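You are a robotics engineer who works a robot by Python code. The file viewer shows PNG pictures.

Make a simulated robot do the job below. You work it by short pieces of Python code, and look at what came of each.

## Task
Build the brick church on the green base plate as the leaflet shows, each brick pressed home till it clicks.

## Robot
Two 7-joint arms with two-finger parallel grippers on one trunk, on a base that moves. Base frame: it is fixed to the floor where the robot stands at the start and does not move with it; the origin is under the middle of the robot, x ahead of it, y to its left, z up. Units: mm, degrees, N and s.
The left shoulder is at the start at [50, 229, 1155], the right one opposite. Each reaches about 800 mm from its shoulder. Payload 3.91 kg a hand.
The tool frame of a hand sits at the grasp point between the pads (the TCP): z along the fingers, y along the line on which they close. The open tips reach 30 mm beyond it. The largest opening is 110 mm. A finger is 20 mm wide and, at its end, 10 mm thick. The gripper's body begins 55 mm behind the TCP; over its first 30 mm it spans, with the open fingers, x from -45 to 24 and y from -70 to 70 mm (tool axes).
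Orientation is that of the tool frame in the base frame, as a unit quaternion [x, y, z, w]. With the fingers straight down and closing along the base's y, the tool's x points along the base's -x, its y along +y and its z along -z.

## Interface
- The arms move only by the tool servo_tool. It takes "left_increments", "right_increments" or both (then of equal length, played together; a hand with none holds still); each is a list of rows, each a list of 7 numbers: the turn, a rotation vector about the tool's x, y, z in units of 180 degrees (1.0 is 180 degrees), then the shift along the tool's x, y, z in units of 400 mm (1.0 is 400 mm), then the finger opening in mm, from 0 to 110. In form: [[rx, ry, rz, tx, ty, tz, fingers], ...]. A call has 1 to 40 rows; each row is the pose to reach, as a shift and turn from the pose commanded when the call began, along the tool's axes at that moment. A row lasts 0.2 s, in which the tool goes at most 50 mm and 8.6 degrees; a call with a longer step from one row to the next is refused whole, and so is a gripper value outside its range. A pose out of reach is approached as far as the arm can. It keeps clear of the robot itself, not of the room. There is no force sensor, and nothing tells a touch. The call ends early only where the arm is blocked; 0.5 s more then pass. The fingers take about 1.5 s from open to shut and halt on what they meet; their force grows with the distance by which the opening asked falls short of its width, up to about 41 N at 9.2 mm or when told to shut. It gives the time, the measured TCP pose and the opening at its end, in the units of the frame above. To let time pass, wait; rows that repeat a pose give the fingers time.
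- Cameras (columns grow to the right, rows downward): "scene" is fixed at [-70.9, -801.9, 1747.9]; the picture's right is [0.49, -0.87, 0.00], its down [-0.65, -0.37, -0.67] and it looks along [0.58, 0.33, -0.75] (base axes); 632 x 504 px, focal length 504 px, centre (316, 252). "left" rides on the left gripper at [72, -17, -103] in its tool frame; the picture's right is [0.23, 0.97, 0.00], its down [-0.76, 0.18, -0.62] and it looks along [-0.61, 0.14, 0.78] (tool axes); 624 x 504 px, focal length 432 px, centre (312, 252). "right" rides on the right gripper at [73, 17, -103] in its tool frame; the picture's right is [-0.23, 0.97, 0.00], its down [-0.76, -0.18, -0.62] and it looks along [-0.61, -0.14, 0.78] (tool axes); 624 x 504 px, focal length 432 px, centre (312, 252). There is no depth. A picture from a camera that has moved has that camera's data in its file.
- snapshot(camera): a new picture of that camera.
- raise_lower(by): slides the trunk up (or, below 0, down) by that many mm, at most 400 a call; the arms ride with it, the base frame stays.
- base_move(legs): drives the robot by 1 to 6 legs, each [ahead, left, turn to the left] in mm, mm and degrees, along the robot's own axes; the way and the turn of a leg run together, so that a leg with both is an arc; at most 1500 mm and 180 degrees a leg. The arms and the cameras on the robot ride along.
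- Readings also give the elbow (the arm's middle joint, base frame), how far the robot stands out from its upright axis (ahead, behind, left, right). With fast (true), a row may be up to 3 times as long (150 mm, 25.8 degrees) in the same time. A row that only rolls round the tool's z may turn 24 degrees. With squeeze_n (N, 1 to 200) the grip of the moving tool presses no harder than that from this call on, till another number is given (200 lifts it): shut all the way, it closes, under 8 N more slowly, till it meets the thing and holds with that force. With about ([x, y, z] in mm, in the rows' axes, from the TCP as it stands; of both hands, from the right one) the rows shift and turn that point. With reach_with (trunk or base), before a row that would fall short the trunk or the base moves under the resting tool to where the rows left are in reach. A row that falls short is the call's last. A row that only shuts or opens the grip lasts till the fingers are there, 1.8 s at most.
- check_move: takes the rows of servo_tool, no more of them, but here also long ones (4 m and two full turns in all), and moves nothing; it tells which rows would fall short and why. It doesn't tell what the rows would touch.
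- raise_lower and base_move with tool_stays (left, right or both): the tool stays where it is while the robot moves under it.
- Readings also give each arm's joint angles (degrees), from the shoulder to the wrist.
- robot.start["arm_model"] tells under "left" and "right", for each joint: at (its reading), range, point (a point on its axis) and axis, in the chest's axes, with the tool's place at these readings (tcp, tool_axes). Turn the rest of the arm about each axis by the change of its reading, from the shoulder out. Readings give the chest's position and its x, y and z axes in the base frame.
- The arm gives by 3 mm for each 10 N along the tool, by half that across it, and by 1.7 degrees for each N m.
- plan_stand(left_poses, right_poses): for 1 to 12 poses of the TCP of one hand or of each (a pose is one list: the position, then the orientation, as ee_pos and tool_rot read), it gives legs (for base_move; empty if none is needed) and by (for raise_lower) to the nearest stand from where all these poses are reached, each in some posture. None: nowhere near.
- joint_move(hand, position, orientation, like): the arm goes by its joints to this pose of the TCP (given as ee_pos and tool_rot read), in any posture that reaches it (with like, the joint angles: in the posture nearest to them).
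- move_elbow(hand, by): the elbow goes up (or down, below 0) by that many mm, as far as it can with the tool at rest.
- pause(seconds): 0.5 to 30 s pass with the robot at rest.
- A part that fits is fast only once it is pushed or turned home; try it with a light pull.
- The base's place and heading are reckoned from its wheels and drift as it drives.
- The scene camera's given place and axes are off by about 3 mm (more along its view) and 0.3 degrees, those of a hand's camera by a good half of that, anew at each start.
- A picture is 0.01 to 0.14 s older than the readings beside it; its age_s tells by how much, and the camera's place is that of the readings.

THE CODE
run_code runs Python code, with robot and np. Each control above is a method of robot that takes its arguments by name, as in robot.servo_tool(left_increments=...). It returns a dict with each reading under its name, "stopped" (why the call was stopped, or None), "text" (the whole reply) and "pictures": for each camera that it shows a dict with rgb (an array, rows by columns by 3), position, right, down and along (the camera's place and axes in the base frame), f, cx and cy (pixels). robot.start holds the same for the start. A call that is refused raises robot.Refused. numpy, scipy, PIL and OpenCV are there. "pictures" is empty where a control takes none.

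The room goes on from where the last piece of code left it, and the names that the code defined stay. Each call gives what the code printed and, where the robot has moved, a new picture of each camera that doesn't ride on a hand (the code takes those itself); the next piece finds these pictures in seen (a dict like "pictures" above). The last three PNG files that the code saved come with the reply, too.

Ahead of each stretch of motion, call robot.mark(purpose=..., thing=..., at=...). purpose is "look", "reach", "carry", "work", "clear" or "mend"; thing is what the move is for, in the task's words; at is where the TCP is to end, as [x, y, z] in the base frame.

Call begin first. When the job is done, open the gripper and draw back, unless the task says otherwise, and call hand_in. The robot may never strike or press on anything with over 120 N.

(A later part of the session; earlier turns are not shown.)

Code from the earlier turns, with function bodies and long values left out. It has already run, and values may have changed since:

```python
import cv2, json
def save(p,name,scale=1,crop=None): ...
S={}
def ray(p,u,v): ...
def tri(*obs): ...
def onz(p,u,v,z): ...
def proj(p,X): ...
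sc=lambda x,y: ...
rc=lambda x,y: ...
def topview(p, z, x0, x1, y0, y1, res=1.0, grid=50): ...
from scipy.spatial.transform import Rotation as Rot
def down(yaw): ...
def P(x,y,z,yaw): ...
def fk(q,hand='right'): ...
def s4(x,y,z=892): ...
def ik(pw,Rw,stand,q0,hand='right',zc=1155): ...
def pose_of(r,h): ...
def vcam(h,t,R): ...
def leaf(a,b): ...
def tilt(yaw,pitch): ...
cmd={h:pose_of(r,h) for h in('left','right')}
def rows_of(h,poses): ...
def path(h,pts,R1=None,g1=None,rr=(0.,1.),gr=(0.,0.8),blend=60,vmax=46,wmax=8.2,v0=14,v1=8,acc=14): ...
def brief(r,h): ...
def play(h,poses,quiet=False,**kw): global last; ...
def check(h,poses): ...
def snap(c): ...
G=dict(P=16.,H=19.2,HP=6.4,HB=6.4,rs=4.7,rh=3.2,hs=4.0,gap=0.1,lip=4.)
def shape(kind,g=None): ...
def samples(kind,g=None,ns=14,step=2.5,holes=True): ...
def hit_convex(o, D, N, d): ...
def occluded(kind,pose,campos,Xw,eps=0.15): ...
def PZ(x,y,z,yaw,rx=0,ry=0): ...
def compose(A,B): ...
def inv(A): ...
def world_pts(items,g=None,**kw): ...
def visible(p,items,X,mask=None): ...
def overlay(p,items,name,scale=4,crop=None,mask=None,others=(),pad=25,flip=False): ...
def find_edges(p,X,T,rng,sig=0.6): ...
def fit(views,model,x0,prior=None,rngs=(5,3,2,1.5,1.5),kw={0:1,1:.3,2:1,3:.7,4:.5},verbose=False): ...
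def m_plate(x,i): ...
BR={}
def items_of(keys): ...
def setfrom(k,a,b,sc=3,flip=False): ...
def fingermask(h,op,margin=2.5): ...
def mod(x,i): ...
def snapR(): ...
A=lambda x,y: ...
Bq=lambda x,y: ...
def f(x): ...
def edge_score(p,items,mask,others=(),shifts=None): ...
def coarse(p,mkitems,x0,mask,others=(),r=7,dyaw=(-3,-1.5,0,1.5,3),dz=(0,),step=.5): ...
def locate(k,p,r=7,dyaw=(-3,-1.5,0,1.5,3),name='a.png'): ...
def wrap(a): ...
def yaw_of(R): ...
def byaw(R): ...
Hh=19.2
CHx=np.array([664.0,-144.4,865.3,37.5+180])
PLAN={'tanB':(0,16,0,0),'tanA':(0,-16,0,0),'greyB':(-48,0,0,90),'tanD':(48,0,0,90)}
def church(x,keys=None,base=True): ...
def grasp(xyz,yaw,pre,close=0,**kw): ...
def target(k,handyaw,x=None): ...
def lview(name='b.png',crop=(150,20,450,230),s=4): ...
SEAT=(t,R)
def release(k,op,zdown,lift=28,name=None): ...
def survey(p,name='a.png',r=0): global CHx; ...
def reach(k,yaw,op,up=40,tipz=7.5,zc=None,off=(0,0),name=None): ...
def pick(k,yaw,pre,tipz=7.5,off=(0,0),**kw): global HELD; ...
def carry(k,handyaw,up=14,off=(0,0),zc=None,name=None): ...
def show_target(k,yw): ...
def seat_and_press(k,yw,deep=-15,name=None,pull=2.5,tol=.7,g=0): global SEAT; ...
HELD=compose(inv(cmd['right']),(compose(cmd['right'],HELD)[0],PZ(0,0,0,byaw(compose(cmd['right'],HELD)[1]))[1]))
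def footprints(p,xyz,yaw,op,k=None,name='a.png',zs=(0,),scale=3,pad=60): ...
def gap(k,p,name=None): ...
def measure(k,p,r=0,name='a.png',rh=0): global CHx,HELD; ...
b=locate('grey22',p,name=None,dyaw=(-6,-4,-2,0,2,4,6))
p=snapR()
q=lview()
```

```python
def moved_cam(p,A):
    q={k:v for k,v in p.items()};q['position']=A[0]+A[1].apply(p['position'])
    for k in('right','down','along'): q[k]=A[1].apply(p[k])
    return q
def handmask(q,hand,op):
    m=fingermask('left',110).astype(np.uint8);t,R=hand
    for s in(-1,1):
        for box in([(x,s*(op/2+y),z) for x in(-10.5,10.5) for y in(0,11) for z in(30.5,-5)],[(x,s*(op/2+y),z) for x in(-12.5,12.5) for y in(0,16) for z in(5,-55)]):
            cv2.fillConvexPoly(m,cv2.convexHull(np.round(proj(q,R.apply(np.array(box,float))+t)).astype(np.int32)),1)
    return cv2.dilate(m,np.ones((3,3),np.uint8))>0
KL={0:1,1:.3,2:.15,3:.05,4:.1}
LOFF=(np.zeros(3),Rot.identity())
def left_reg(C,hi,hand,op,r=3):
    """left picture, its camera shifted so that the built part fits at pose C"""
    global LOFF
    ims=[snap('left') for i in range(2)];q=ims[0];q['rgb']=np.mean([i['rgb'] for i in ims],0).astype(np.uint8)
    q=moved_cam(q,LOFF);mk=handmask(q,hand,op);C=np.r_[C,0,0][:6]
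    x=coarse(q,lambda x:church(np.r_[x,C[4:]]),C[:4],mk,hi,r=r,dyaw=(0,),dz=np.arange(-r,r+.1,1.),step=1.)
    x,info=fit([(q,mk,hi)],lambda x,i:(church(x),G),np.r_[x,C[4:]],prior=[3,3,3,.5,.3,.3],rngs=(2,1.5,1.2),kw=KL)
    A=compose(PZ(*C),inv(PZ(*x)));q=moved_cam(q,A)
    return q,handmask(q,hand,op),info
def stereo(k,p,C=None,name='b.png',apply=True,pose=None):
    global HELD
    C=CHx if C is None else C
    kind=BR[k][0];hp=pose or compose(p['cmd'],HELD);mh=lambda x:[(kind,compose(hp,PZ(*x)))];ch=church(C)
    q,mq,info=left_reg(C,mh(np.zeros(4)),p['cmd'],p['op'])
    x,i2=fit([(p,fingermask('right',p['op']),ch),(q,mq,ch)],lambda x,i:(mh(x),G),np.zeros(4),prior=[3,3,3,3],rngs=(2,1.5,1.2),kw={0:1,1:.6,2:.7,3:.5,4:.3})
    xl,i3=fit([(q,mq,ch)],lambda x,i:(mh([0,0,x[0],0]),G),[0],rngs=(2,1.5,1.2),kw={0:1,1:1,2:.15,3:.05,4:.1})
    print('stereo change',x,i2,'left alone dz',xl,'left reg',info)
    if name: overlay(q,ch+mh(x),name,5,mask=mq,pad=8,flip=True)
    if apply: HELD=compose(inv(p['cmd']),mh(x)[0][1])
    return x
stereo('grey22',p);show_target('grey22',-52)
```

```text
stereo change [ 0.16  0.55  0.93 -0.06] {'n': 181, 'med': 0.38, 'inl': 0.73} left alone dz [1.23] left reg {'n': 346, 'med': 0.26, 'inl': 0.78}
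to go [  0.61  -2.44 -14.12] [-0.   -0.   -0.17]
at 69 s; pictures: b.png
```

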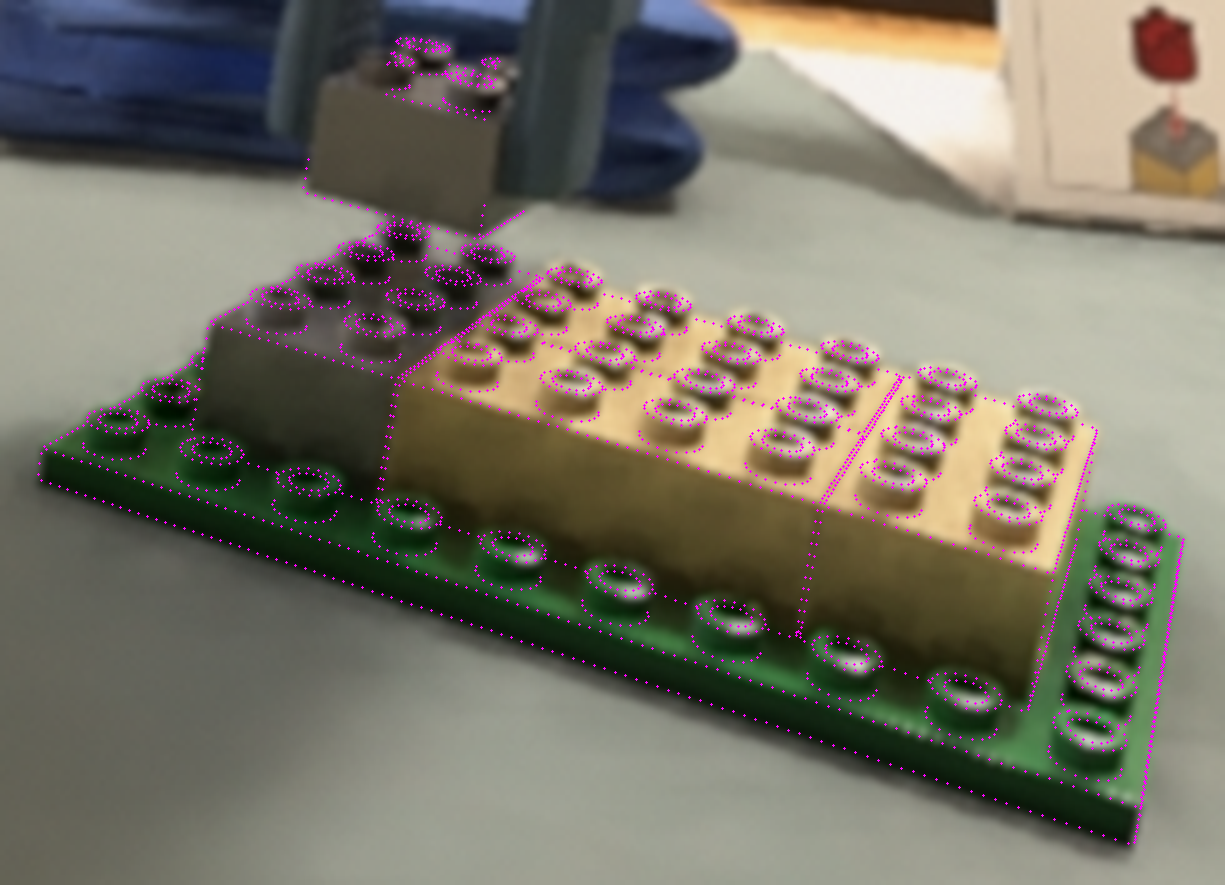

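```python
def gap(k,p,name=None,lname=None,zp=.12):
    kind=BR[k][0];mk=fingermask('right',p['op']);hp=compose(p['cmd'],HELD)
    mh=lambda x:[(kind,compose(hp,PZ(*x)))]
    seat=compose(PZ(*CHx),PZ(*PLAN[k]));d=hp[0]-seat[0];hi=mh(np.zeros(4))
    x2=coarse(p,church,CHx+np.r_[d,0],mk,hi,r=2.5,dyaw=(0,),dz=np.arange(-5,1.1,.5))
    xh,info=fit([(p,mk,church(x2))],lambda x,i:(mh(x),G),np.zeros(6),prior=[3,3,zp,3,.4,.4],rngs=(3,2,1.5,1.2));hi=mh(xh)
    xc,info2=fit([(p,mk,hi)],lambda x,i:(church(x),G),np.r_[x2,0,0],prior=[9,9,9,9,1,1],rngs=(3,2,1.5,1.2))
    seat=compose(PZ(*xc),PZ(*PLAN[k]));C=PZ(*xc)
    d=C[1].inv().apply(hi[0][1][0]-seat[0]);up=C[1].inv().apply(hi[0][1][1].apply([0,0,1]))
    dy=(byaw(hi[0][1][1])-byaw(seat[1])+45)%90-45
    print('gap XYZ',d,'yaw %.2f'%dy,'tilt',np.degrees(up[:2]),'| slip',xh[:3],'| church shift',xc-np.r_[CHx,0,0],info['inl'],info2['inl'])
    if name: overlay(p,church(xc)+hi,name,3,mask=mk,pad=10)
    return d
ok=seat_and_press('grey22',-52,deep=-12,name='grey 2x2 brick',pull=3.5);q=lview()
```

```text
t=70.1 right pos [ 712.  -129.6  925. ] -cmd [ 0.34 -1.53  1.  ] rot [ 0.15  0.05 -0.02] open 30.3 q [83.8, -4.9, -82.0, 33.2, -100.4, 89.5, -79.9] chest z 1153.2 stopped=None
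gap XYZ [0.51 0.33 4.84] yaw 0.32 tilt [0.22 0.4 ] | slip [-0.03  0.09 -0.04] | church shift [ 0.07  0.6  -2.75 -0.11  0.17 -0.22] 0.85 0.88
NOT ALIGNED
at 70 s; pictures: scene, b.png
```

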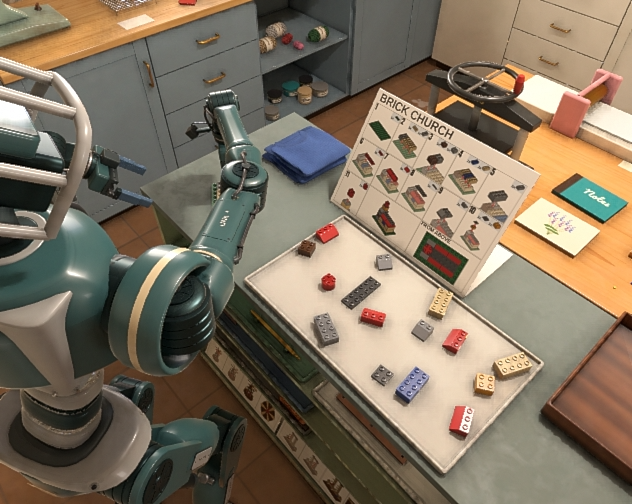

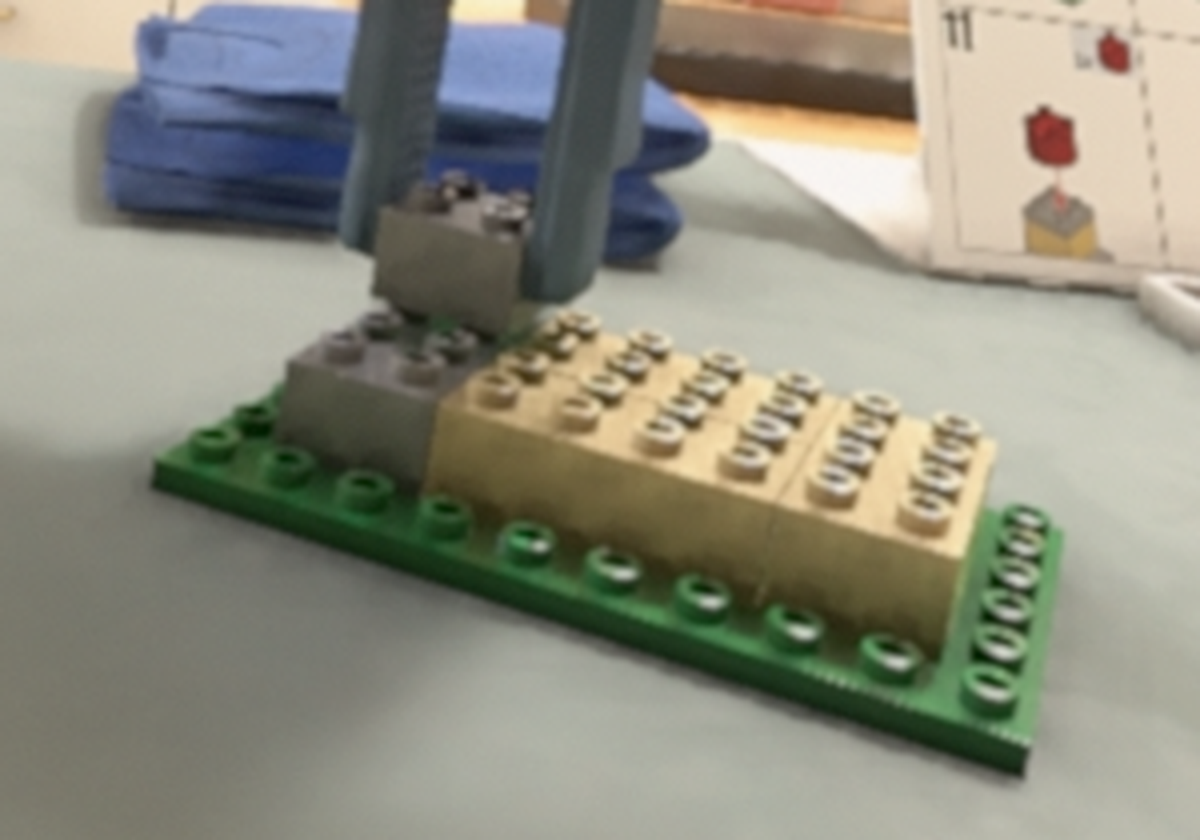

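```python
def relpose(k,p,name='a.png',lname='b.png'):
    kind=BR[k][0];mk=fingermask('right',p['op']);hp=compose(p['cmd'],HELD)
    mh=lambda x:[(kind,compose(hp,PZ(*x)))]
    seat=compose(PZ(*CHx),PZ(*PLAN[k]));d=hp[0]-seat[0];hi=mh(np.zeros(4))
    x2=coarse(p,church,CHx+np.r_[d,0],mk,hi,r=2.5,dyaw=(0,),dz=np.arange(-5,1.1,.5))
    xc,info2=fit([(p,mk,hi)],lambda x,i:(church(x),G),np.r_[x2,0,0],prior=[9,9,9,9,1,1],rngs=(3,2,1.5,1.2))
    ch=church(xc);C=PZ(*xc);seat=compose(C,PZ(*PLAN[k]))
    # put the left camera into this picture's frame first
    global LOFF
    L0=LOFF;LOFF=compose(C,inv(PZ(*CHx)));q,mq,info=left_reg(xc,hi,p['cmd'],p['op']);LOFF=L0
    for nm,v in(('right',[(p,mk,ch)]),('both',[(p,mk,ch),(q,mq,ch)])):
        x,i2=fit(v,lambda x,i:(mh(x),G),np.zeros(4),prior=[3,3,3,3],rngs=(2,1.5,1.2),kw={0:1,1:.6,2:.7,3:.5,4:.3})
        print(nm,C[1].inv().apply(mh(x)[0][1][0]-seat[0]),i2)
    if name: overlay(p,ch+mh(x),name,4,mask=mk,crop=(170,20,470,290))
    if lname: overlay(q,ch+mh(x),lname,6,mask=mq,pad=8,flip=True)
    return C[1].inv().apply(mh(x)[0][1][0]-seat[0])
p=snapR();relpose('grey22',p)
```

```text
right [0.72 1.12 3.71] {'n': 113, 'med': 0.18, 'inl': 0.88}
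both [0.66 0.88 4.12] {'n': 176, 'med': 0.29, 'inl': 0.78}
at 70 s; pictures: a.png, b.png
```

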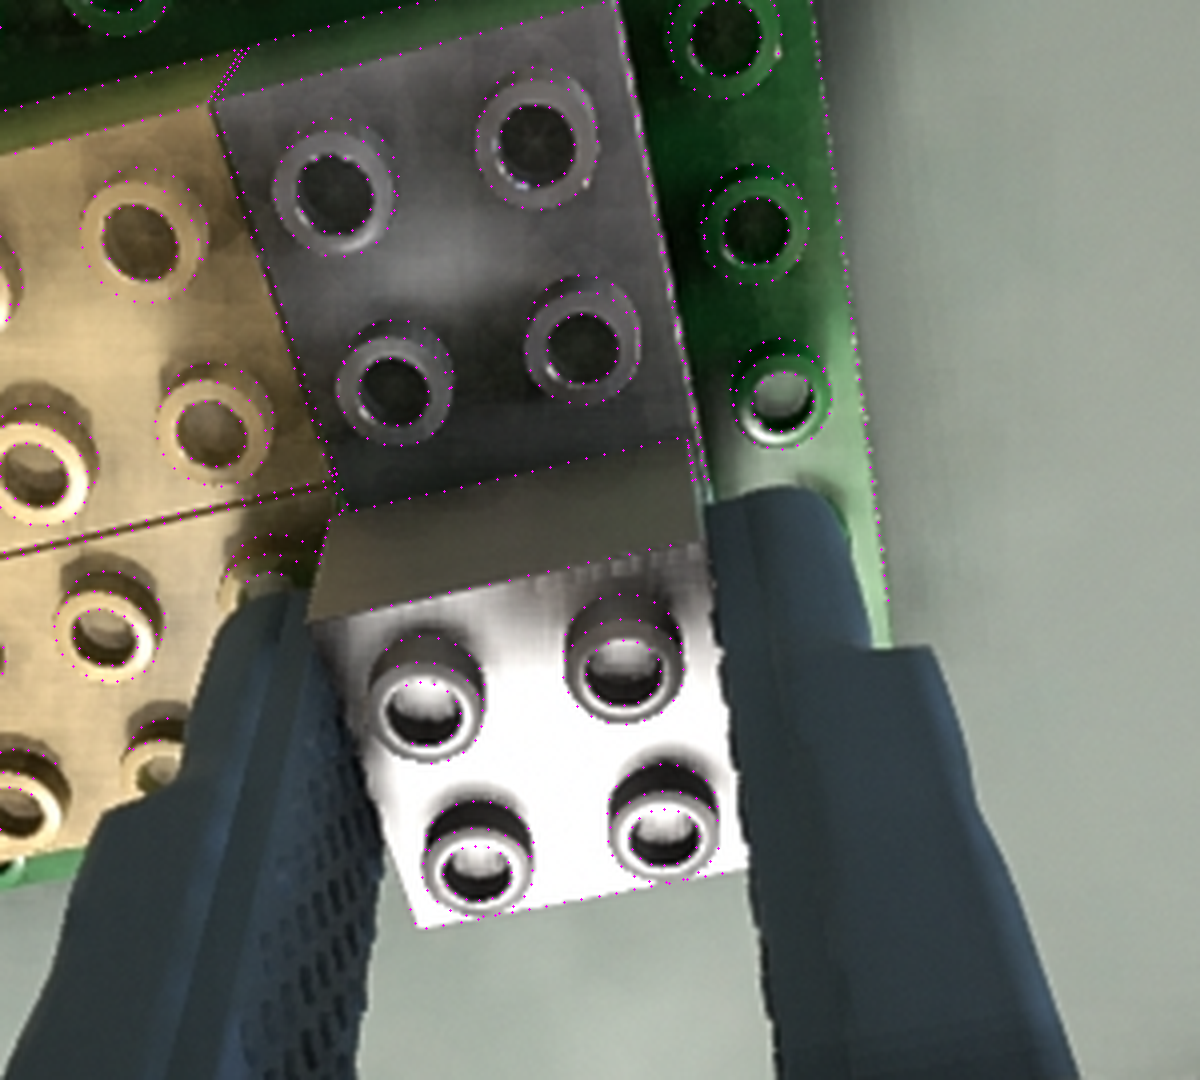

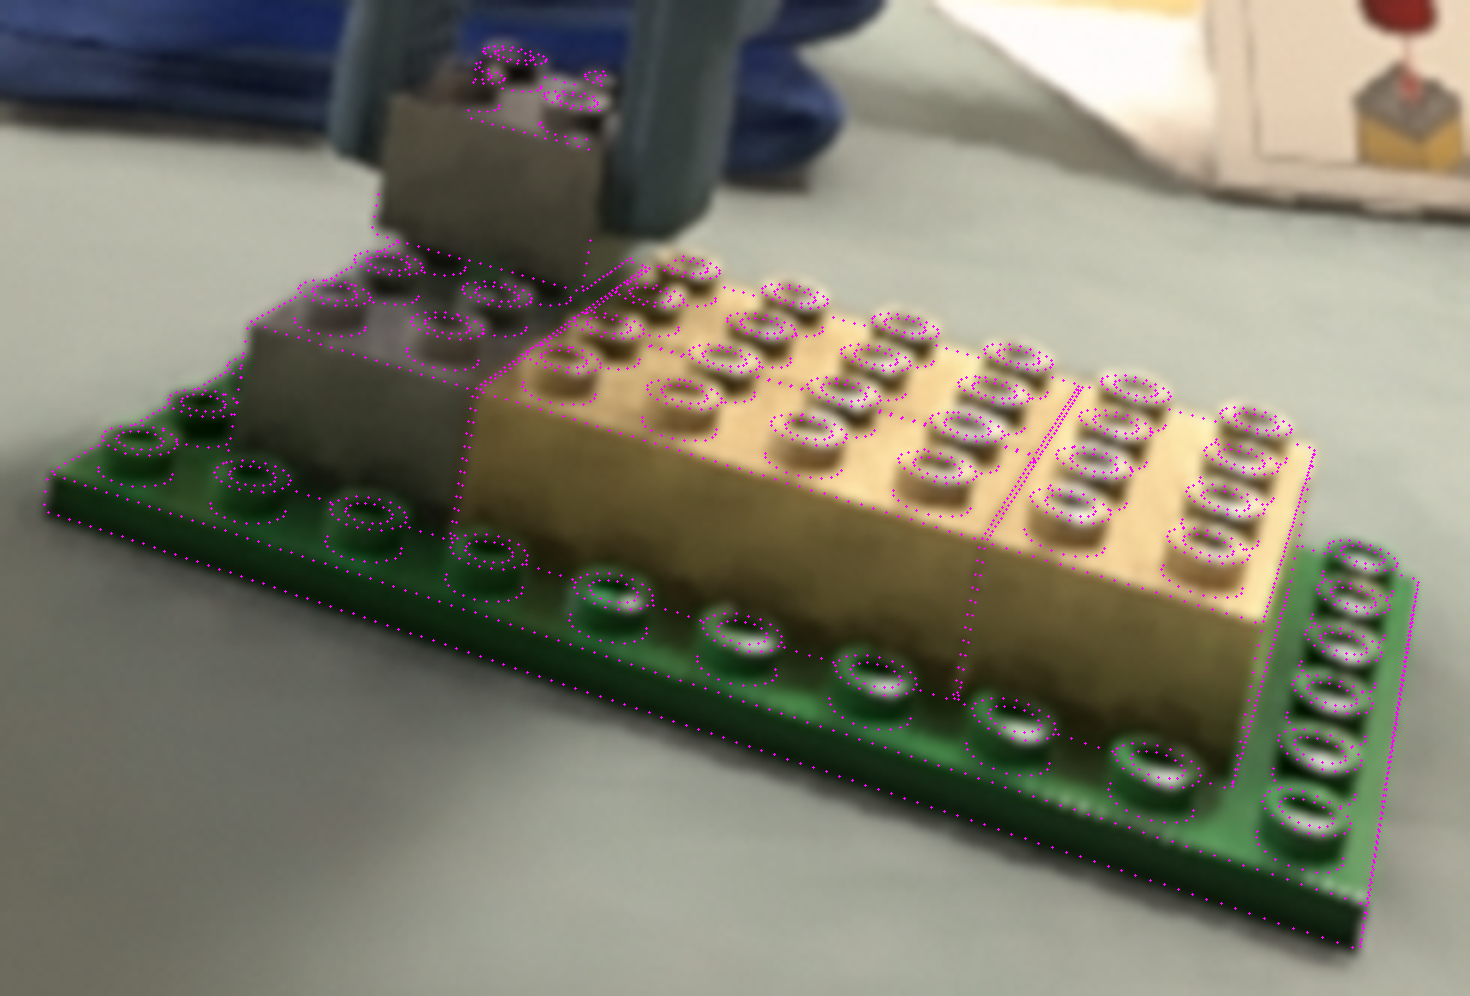

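```python
import time
t,R=SEAT;t2=t-PZ(*CHx)[1].apply([.66,.85,0])+[0,0,0]
robot.mark(purpose='mend',thing='grey 2x2 brick: centre it on the studs',at=[float(v) for v in t2])
play('right',[(t+[0,0,5],R,0),(t2+[0,0,5],R,0),(t2+[0,0,3],R,0),(t2+[0,0,1],R,0)])
time.sleep(.4);p=snapR();d=relpose('grey22',p,lname=None)
```

```text
t=71.1 right pos [ 711.5 -127.1  925.3] -cmd [-0.16 -0.1   2.3 ] rot [ 0.15  0.05 -0.02] open 30.3 q [83.8, -5.3, -82.0, 32.4, -100.4, 89.3, -80.2] chest z 1153.2 stopped=None
right [0.12 0.22 2.88] {'n': 115, 'med': 0.2, 'inl': 0.88}
both [ 0.01 -0.2   3.59] {'n': 175, 'med': 0.35, 'inl': 0.74}
at 71 s; pictures: scene, a.png
```

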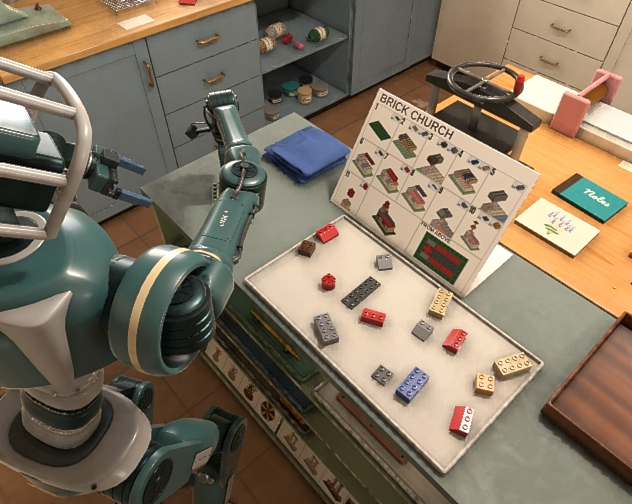

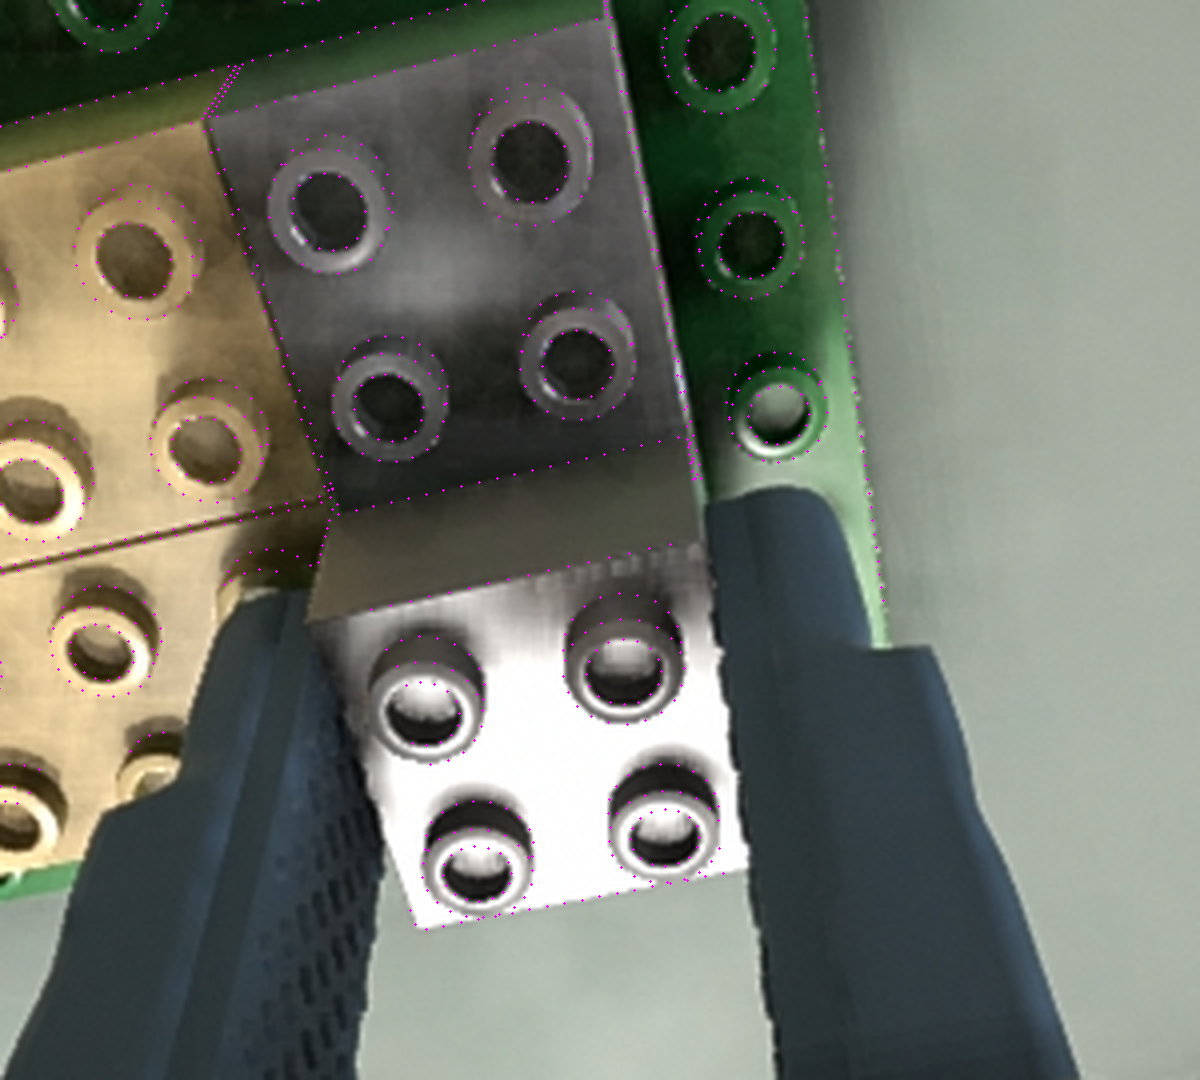

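```python
def press(k,deep=-15,name=None,pull=3.5,g=0,z0=1,lim=1.1):
    t,R=SEAT
    robot.mark(purpose='work',thing=(name or k)+': press home',at=[float(v) for v in t])
    n=int(np.ceil((z0-deep)/4));play('right',[(t+[0,0,z],R,g) for z in np.linspace(z0,deep,n+1)[1:]]);d=gap(k,snapR(),'a.png')
    if d[2]>lim: print('NOT HOME');return False
    if pull:
        robot.mark(purpose='work',thing=(name or k)+': light pull to check',at=[float(v) for v in t+[0,0,pull]])
        play('right',[(t+[0,0,z],R,g) for z in(deep/2.5,0,pull)]);d2=gap(k,snapR(),'a.png')
        if d2[2]>d[2]+.5: print('CAME LOOSE');return False
    return True
SEAT=(t2,R)
ok=press('grey22',-12,'grey 2x2 brick');d=relpose('grey22',snapR())
```

```text
t=72.1 right pos [ 712.3 -126.4  923.3] -cmd [ 0.64  0.6  13.3 ] rot [ 0.05 -0.15 -0.02] open 30.3 q [83.5, -5.9, -82.2, 31.3, -100.6, 88.9, -80.7] chest z 1153.4 stopped=None
gap XYZ [-0.1  -0.54  0.61] yaw 0.16 tilt [0.23 0.29] | slip [-0.03  0.1  -0.04] | church shift [  0.13   0.56 -12.48   0.03   0.04  -0.22] 0.89 0.89
t=73.1 right pos [ 711.6 -128.   926.1] -cmd [-0.06 -1.    0.6 ] rot [ 0.15  0.05 -0.02] open 30.3 q [83.8, -5.2, -82.1, 32.6, -100.3, 89.3, -80.1] chest z 1153.0 stopped=None
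gap XYZ [-0.13 -0.54  0.66] yaw 0.17 tilt [0.22 0.29] | slip [-0.01  0.09 -0.05] | church shift [ 0.14  0.55  2.94  0.03  0.06 -0.2 ] 0.87 0.89
right [ 0.08  0.23 -0.43] {'n': 107, 'med': 0.19, 'inl': 0.89}
both [-0.   -0.08  0.08] {'n': 176, 'med': 0.3, 'inl': 0.79}
at 73 s; pictures: scene, a.png, b.png
```

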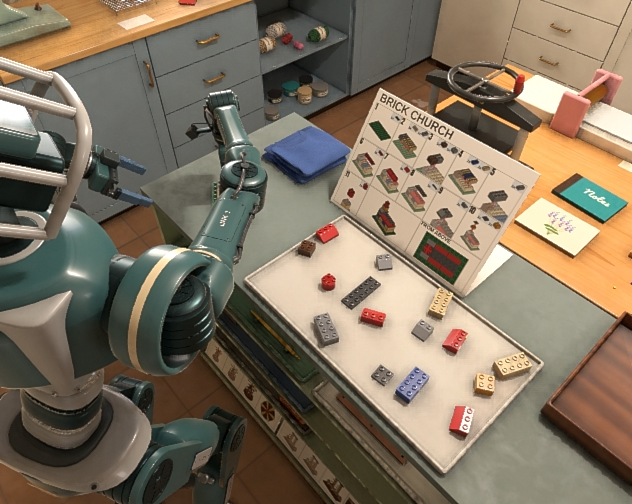

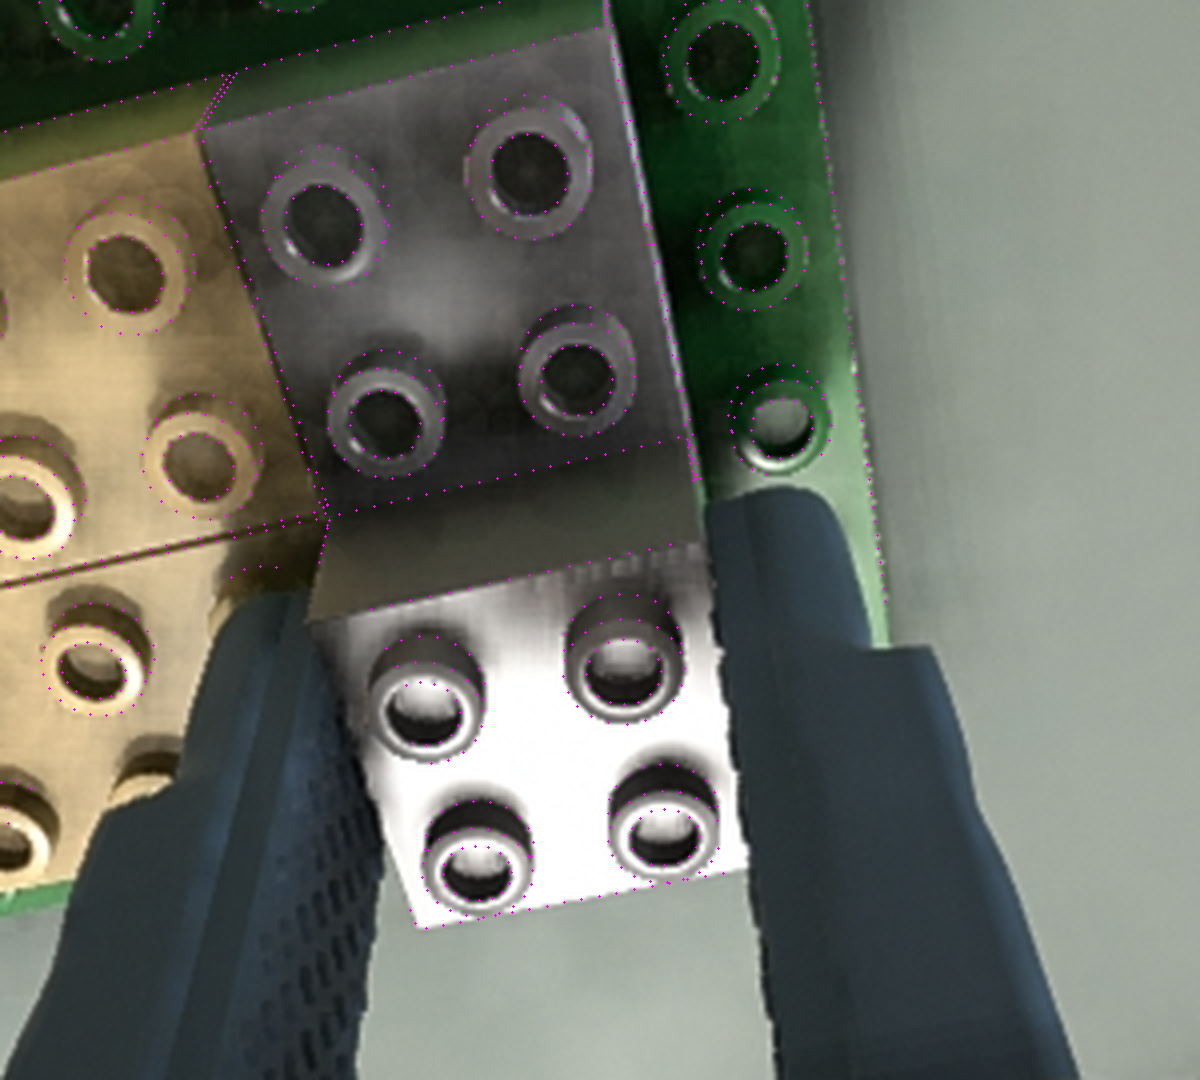

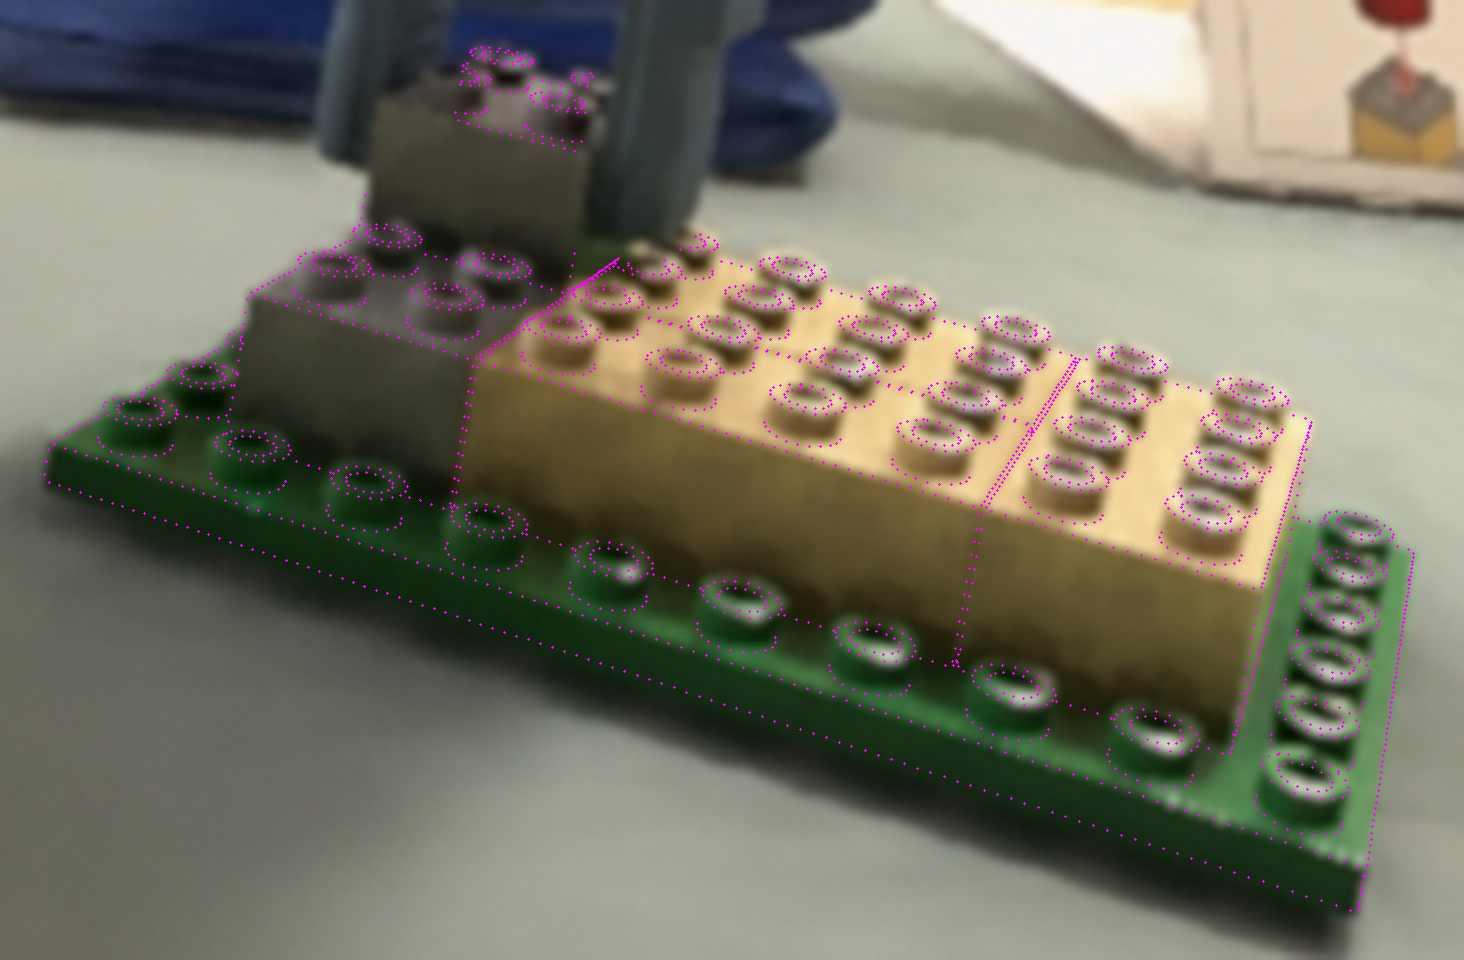

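```python
def still():
    time.sleep(.35);return snapR()
def approach(k,yw,g=0,z=5.5):
    global SEAT
    t,R=target(k,yw);p0=cmd['right'][0];h=p0[2]-t[2]
    pl=[(np.r_[t[:2]+.3*(p0[:2]-t[:2]),t[2]+z+.6*(h-z)],R,g),(t+[0,0,z+.2*(h-z)],R,g),(t+[0,0,z],R,g)]
    play('right',pl,quiet=True)
def refit_church(k,p):
    global CHx
    mk=fingermask('right',p['op']);hi=[(BR[k][0],compose(p['cmd'],HELD))]
    xc,info2=fit([(p,mk,hi)],lambda x,i:(church(x),G),np.r_[CHx,0,0],prior=[9,9,9,9,.5,.5],rngs=(3,2,1.5,1.2))
    x=xc[:4].copy();x[:3]+=compose(PZ(*xc),PZ(*PLAN[k]))[0]-compose(PZ(*x),PZ(*PLAN[k]))[0]
    print('church again',x-CHx,info2);CHx=x
def seat_and_press(k,yw,deep=-15,name=None,pull=3.5,g=0):
    global SEAT
    approach(k,yw,g);refit_church(k,still())
    t,R=target(k,yw);SEAT=(t,R)
    robot.mark(purpose='work',thing=(name or k)+': press home',at=[float(v) for v in t])
    n=int(np.ceil(-deep/4));zs=[5,3.5,2]+list(np.linspace(0,deep,n+1))
    play('right',[(t+[0,0,z],R,g) for z in zs]);d=gap(k,snapR(),'a.png')
    if d[2]>1.1: print('NOT HOME');return False
    if pull:
        robot.mark(purpose='work',thing=(name or k)+': light pull to check',at=[float(v) for v in t+[0,0,pull]])
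        play('right',[(t+[0,0,z],R,g) for z in(deep/2.5,0,pull)]);d2=gap(k,snapR(),'a.png')
        if d2[2]>d[2]+.5: print('CAME LOOSE');return False
    return True
def measure2(k,p,r=3,**kw):
    """mono fit, then half of what the second view adds"""
    global HELD
    measure(k,p,r=r,**kw);x=stereo(k,p,apply=False)
    HELD=compose(HELD,PZ(*(x*.5)))
release('grey22',44,0.5,name='grey 2x2 brick (step 3)')
p=snapR();survey(p,None)
reach('brown',BR['brown'][1][3]-180,44,name='brown 2x2 brick (step 3)')
p=still();b=locate('brown',p,name=None)
footprints(p,b[:3]+[0,0,37.5],b[3]-180,39,'brown',zs=(0,12),pad=90)
```

```text
t=74.6 right pos [ 711.7 -127.4  950.5] -cmd [ 0.04 -0.4   0.5 ] rot [ 0.05  0.1  -0.02] open 44.5 q [86.1, -4.7, -81.5, 33.9, -99.4, 91.6, -79.3] chest z 1153.2 stopped=None
church [ 666.84 -146.14  865.51  217.45] change [ 1.24  0.29 -0.29  0.07] {'n': 1654, 'med': 0.25, 'inl': 0.86}
t=77.1 right pos [ 613.6 -400.4  941.7] -cmd [ 0.41 -1.55 -0.4 ] rot [-0.07 -0.25  0.16] open 44.5 q [77.3, 54.7, -77.1, 102.4, -96.9, 93.8, -40.1] chest z 1153.2 stopped=None
brown [ 612.98 -398.01  864.49   96.13] moved [-0.21  0.84 -0.11 -0.19] {'n': 173, 'med': 0.26, 'inl': 0.84}
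at 77 s; pictures: scene, a.png
```

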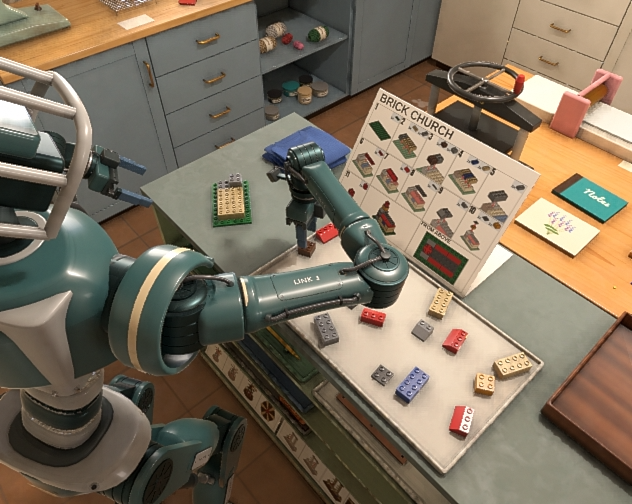

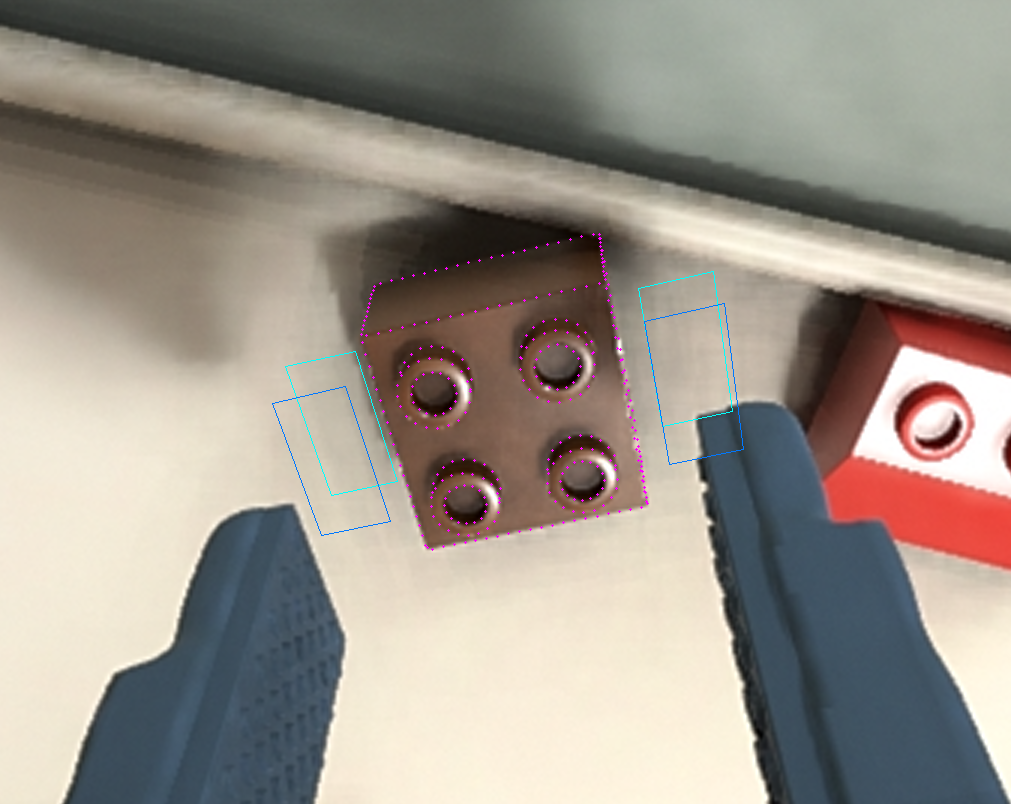

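```python
pick('brown',b[3]-180,39)
carry('brown',-52,off=(0,-3),name='brown 2x2 brick (step 3)')
p=still();measure2('brown',p,r=4);show_target('brown',-52)
```

```text
t=78.8 right pos [ 613.9 -397.8  902.3] -cmd [0.92 0.21 0.31] rot [-0.08 -0.09 -0.13] open 30.4 q [73.2, 54.0, -79.0, 101.2, -100.3, 89.4, -40.0] chest z 1153.2 stopped=None
t=81.6 right pos [ 693.8 -102.9  937.2] -cmd [ 0.41 -1.03  0.99] rot [-0.15 -0.05  0.24] open 30.4 q [84.6, -7.1, -81.9, 34.9, -100.3, 90.6, -76.4] chest z 1153.2 stopped=None
held change [-0.48 -0.07  0.34  0.16] free tilt [ 0.31 -0.05] {'n': 136, 'med': 0.22, 'inl': 0.9}
church [ 665.9  -145.36  865.58  217.11] change [-0.94  0.78  0.07 -0.34] tilt [ 0.08 -0.23] {'n': 1169, 'med': 0.19, 'inl': 0.92}
stereo change [0.04 0.   0.09 0.01] {'n': 193, 'med': 0.26, 'inl': 0.77} left alone dz [0.59] left reg {'n': 335, 'med': 0.26, 'inl': 0.72}
to go [  0.8   -1.44 -14.31] [-0.  -0.  -0.5]
at 82 s; pictures: scene, a.png, b.png
```

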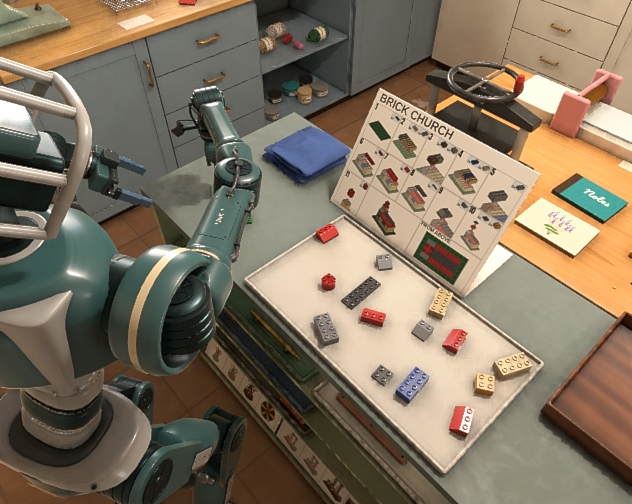

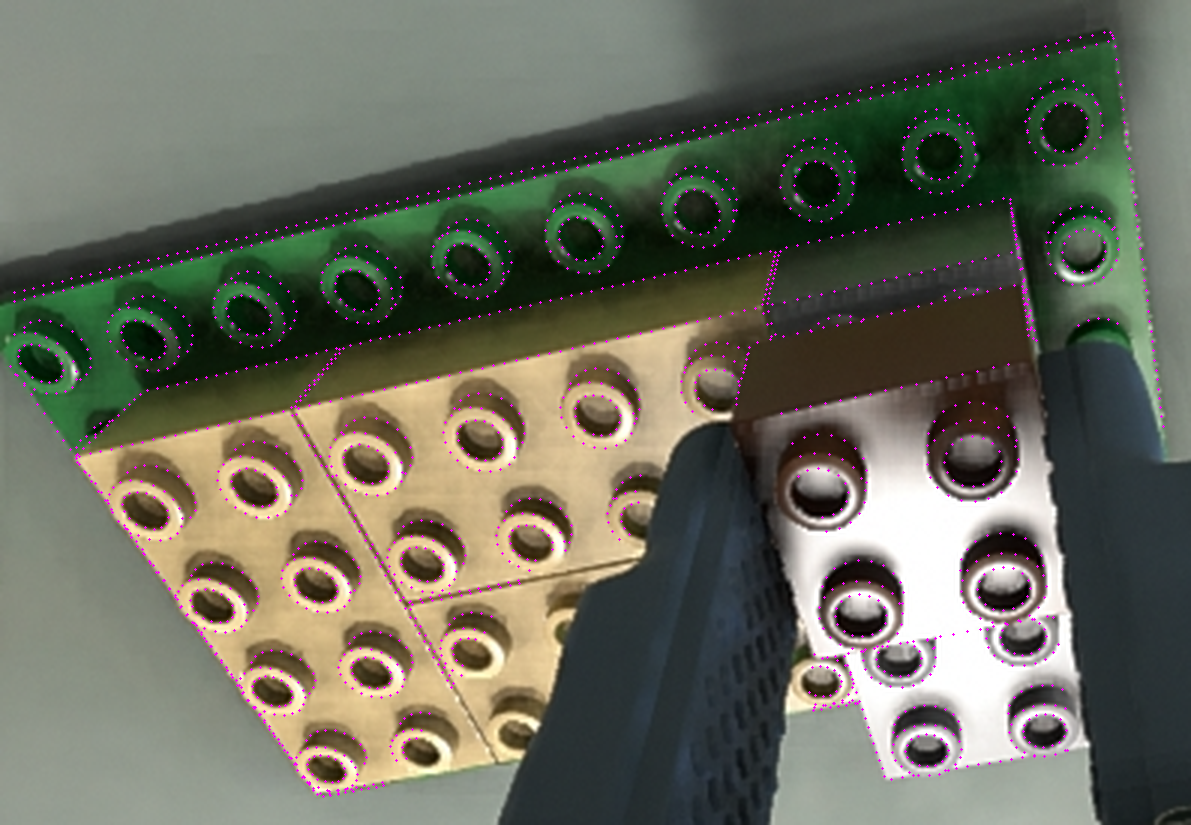

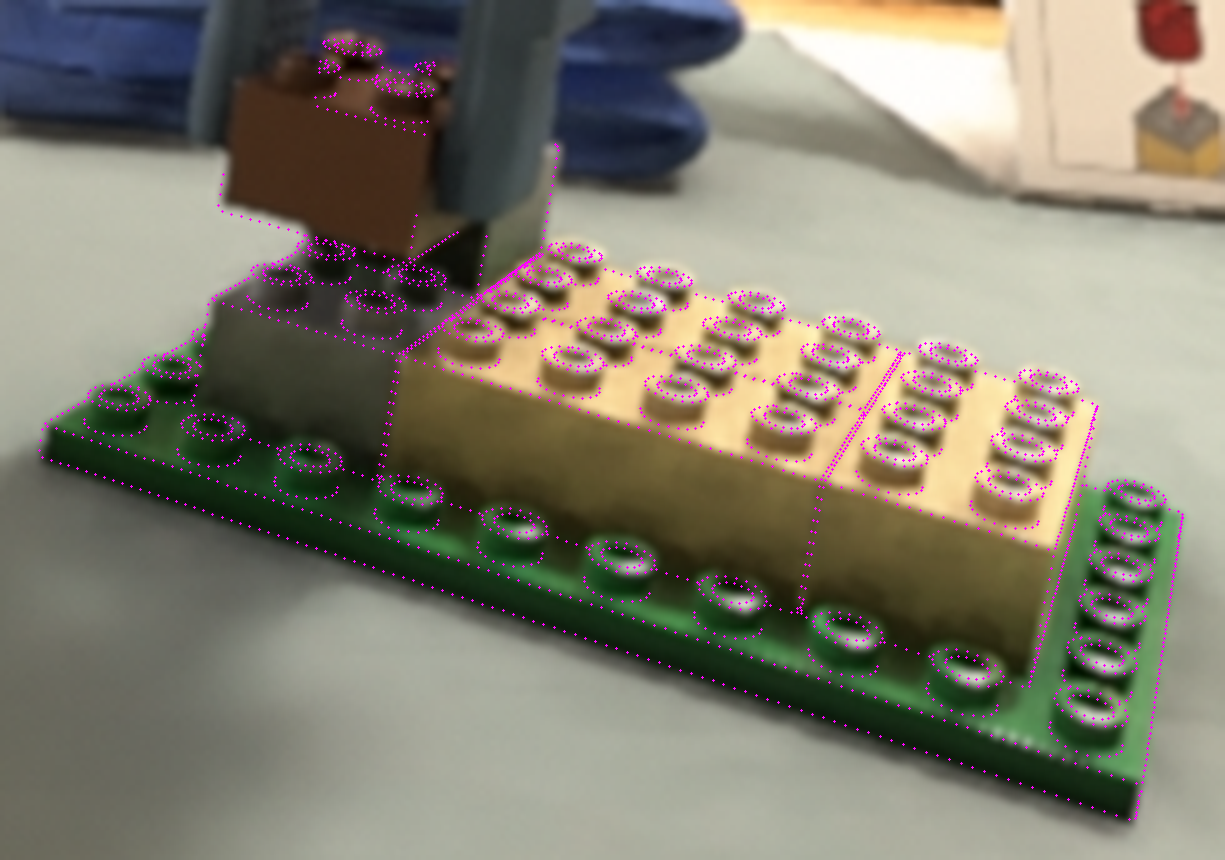

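```python
ok=seat_and_press('brown',-52,deep=-12,name='brown 2x2 brick');d=relpose('brown',snapR())
```

```text
church again [ 0.15 -0.04  0.3   0.34] {'n': 1124, 'med': 0.2, 'inl': 0.91}
t=84.0 right pos [ 695.1 -104.3  920.3] -cmd [ 1.   -1.12 10.1 ] rot [-0.05 -0.36  0.14] open 30.4 q [83.2, -7.5, -82.5, 33.7, -100.8, 88.9, -76.9] chest z 1152.7 stopped=None
gap XYZ [ 0.05  0.32 -0.56] yaw 0.07 tilt [ 0.22 -0.04] | slip [0.02 0.06 0.01] | church shift [ -0.37   0.25 -11.15  -0.06  -0.08  -0.36] 0.89 0.91
t=84.9 right pos [ 694.8 -102.3  925.7] -cmd [0.7  0.88 0.  ] rot [ 0.05 -0.15  0.14] open 30.4 q [83.6, -7.1, -82.4, 34.6, -100.5, 89.4, -76.3] chest z 1151.7 stopped=None
gap XYZ [ 0.07  0.33 -0.57] yaw 0.07 tilt [ 0.2 -0. ] | slip [0.02 0.05 0.01] | church shift [-0.33  0.27  4.33 -0.06 -0.04 -0.32] 0.89 0.91
right [ 0.03  0.38 -0.63] {'n': 115, 'med': 0.22, 'inl': 0.89}
both [ 0.01  0.23 -0.36] {'n': 174, 'med': 0.29, 'inl': 0.8}
at 85 s; pictures: scene, a.png, b.png
```

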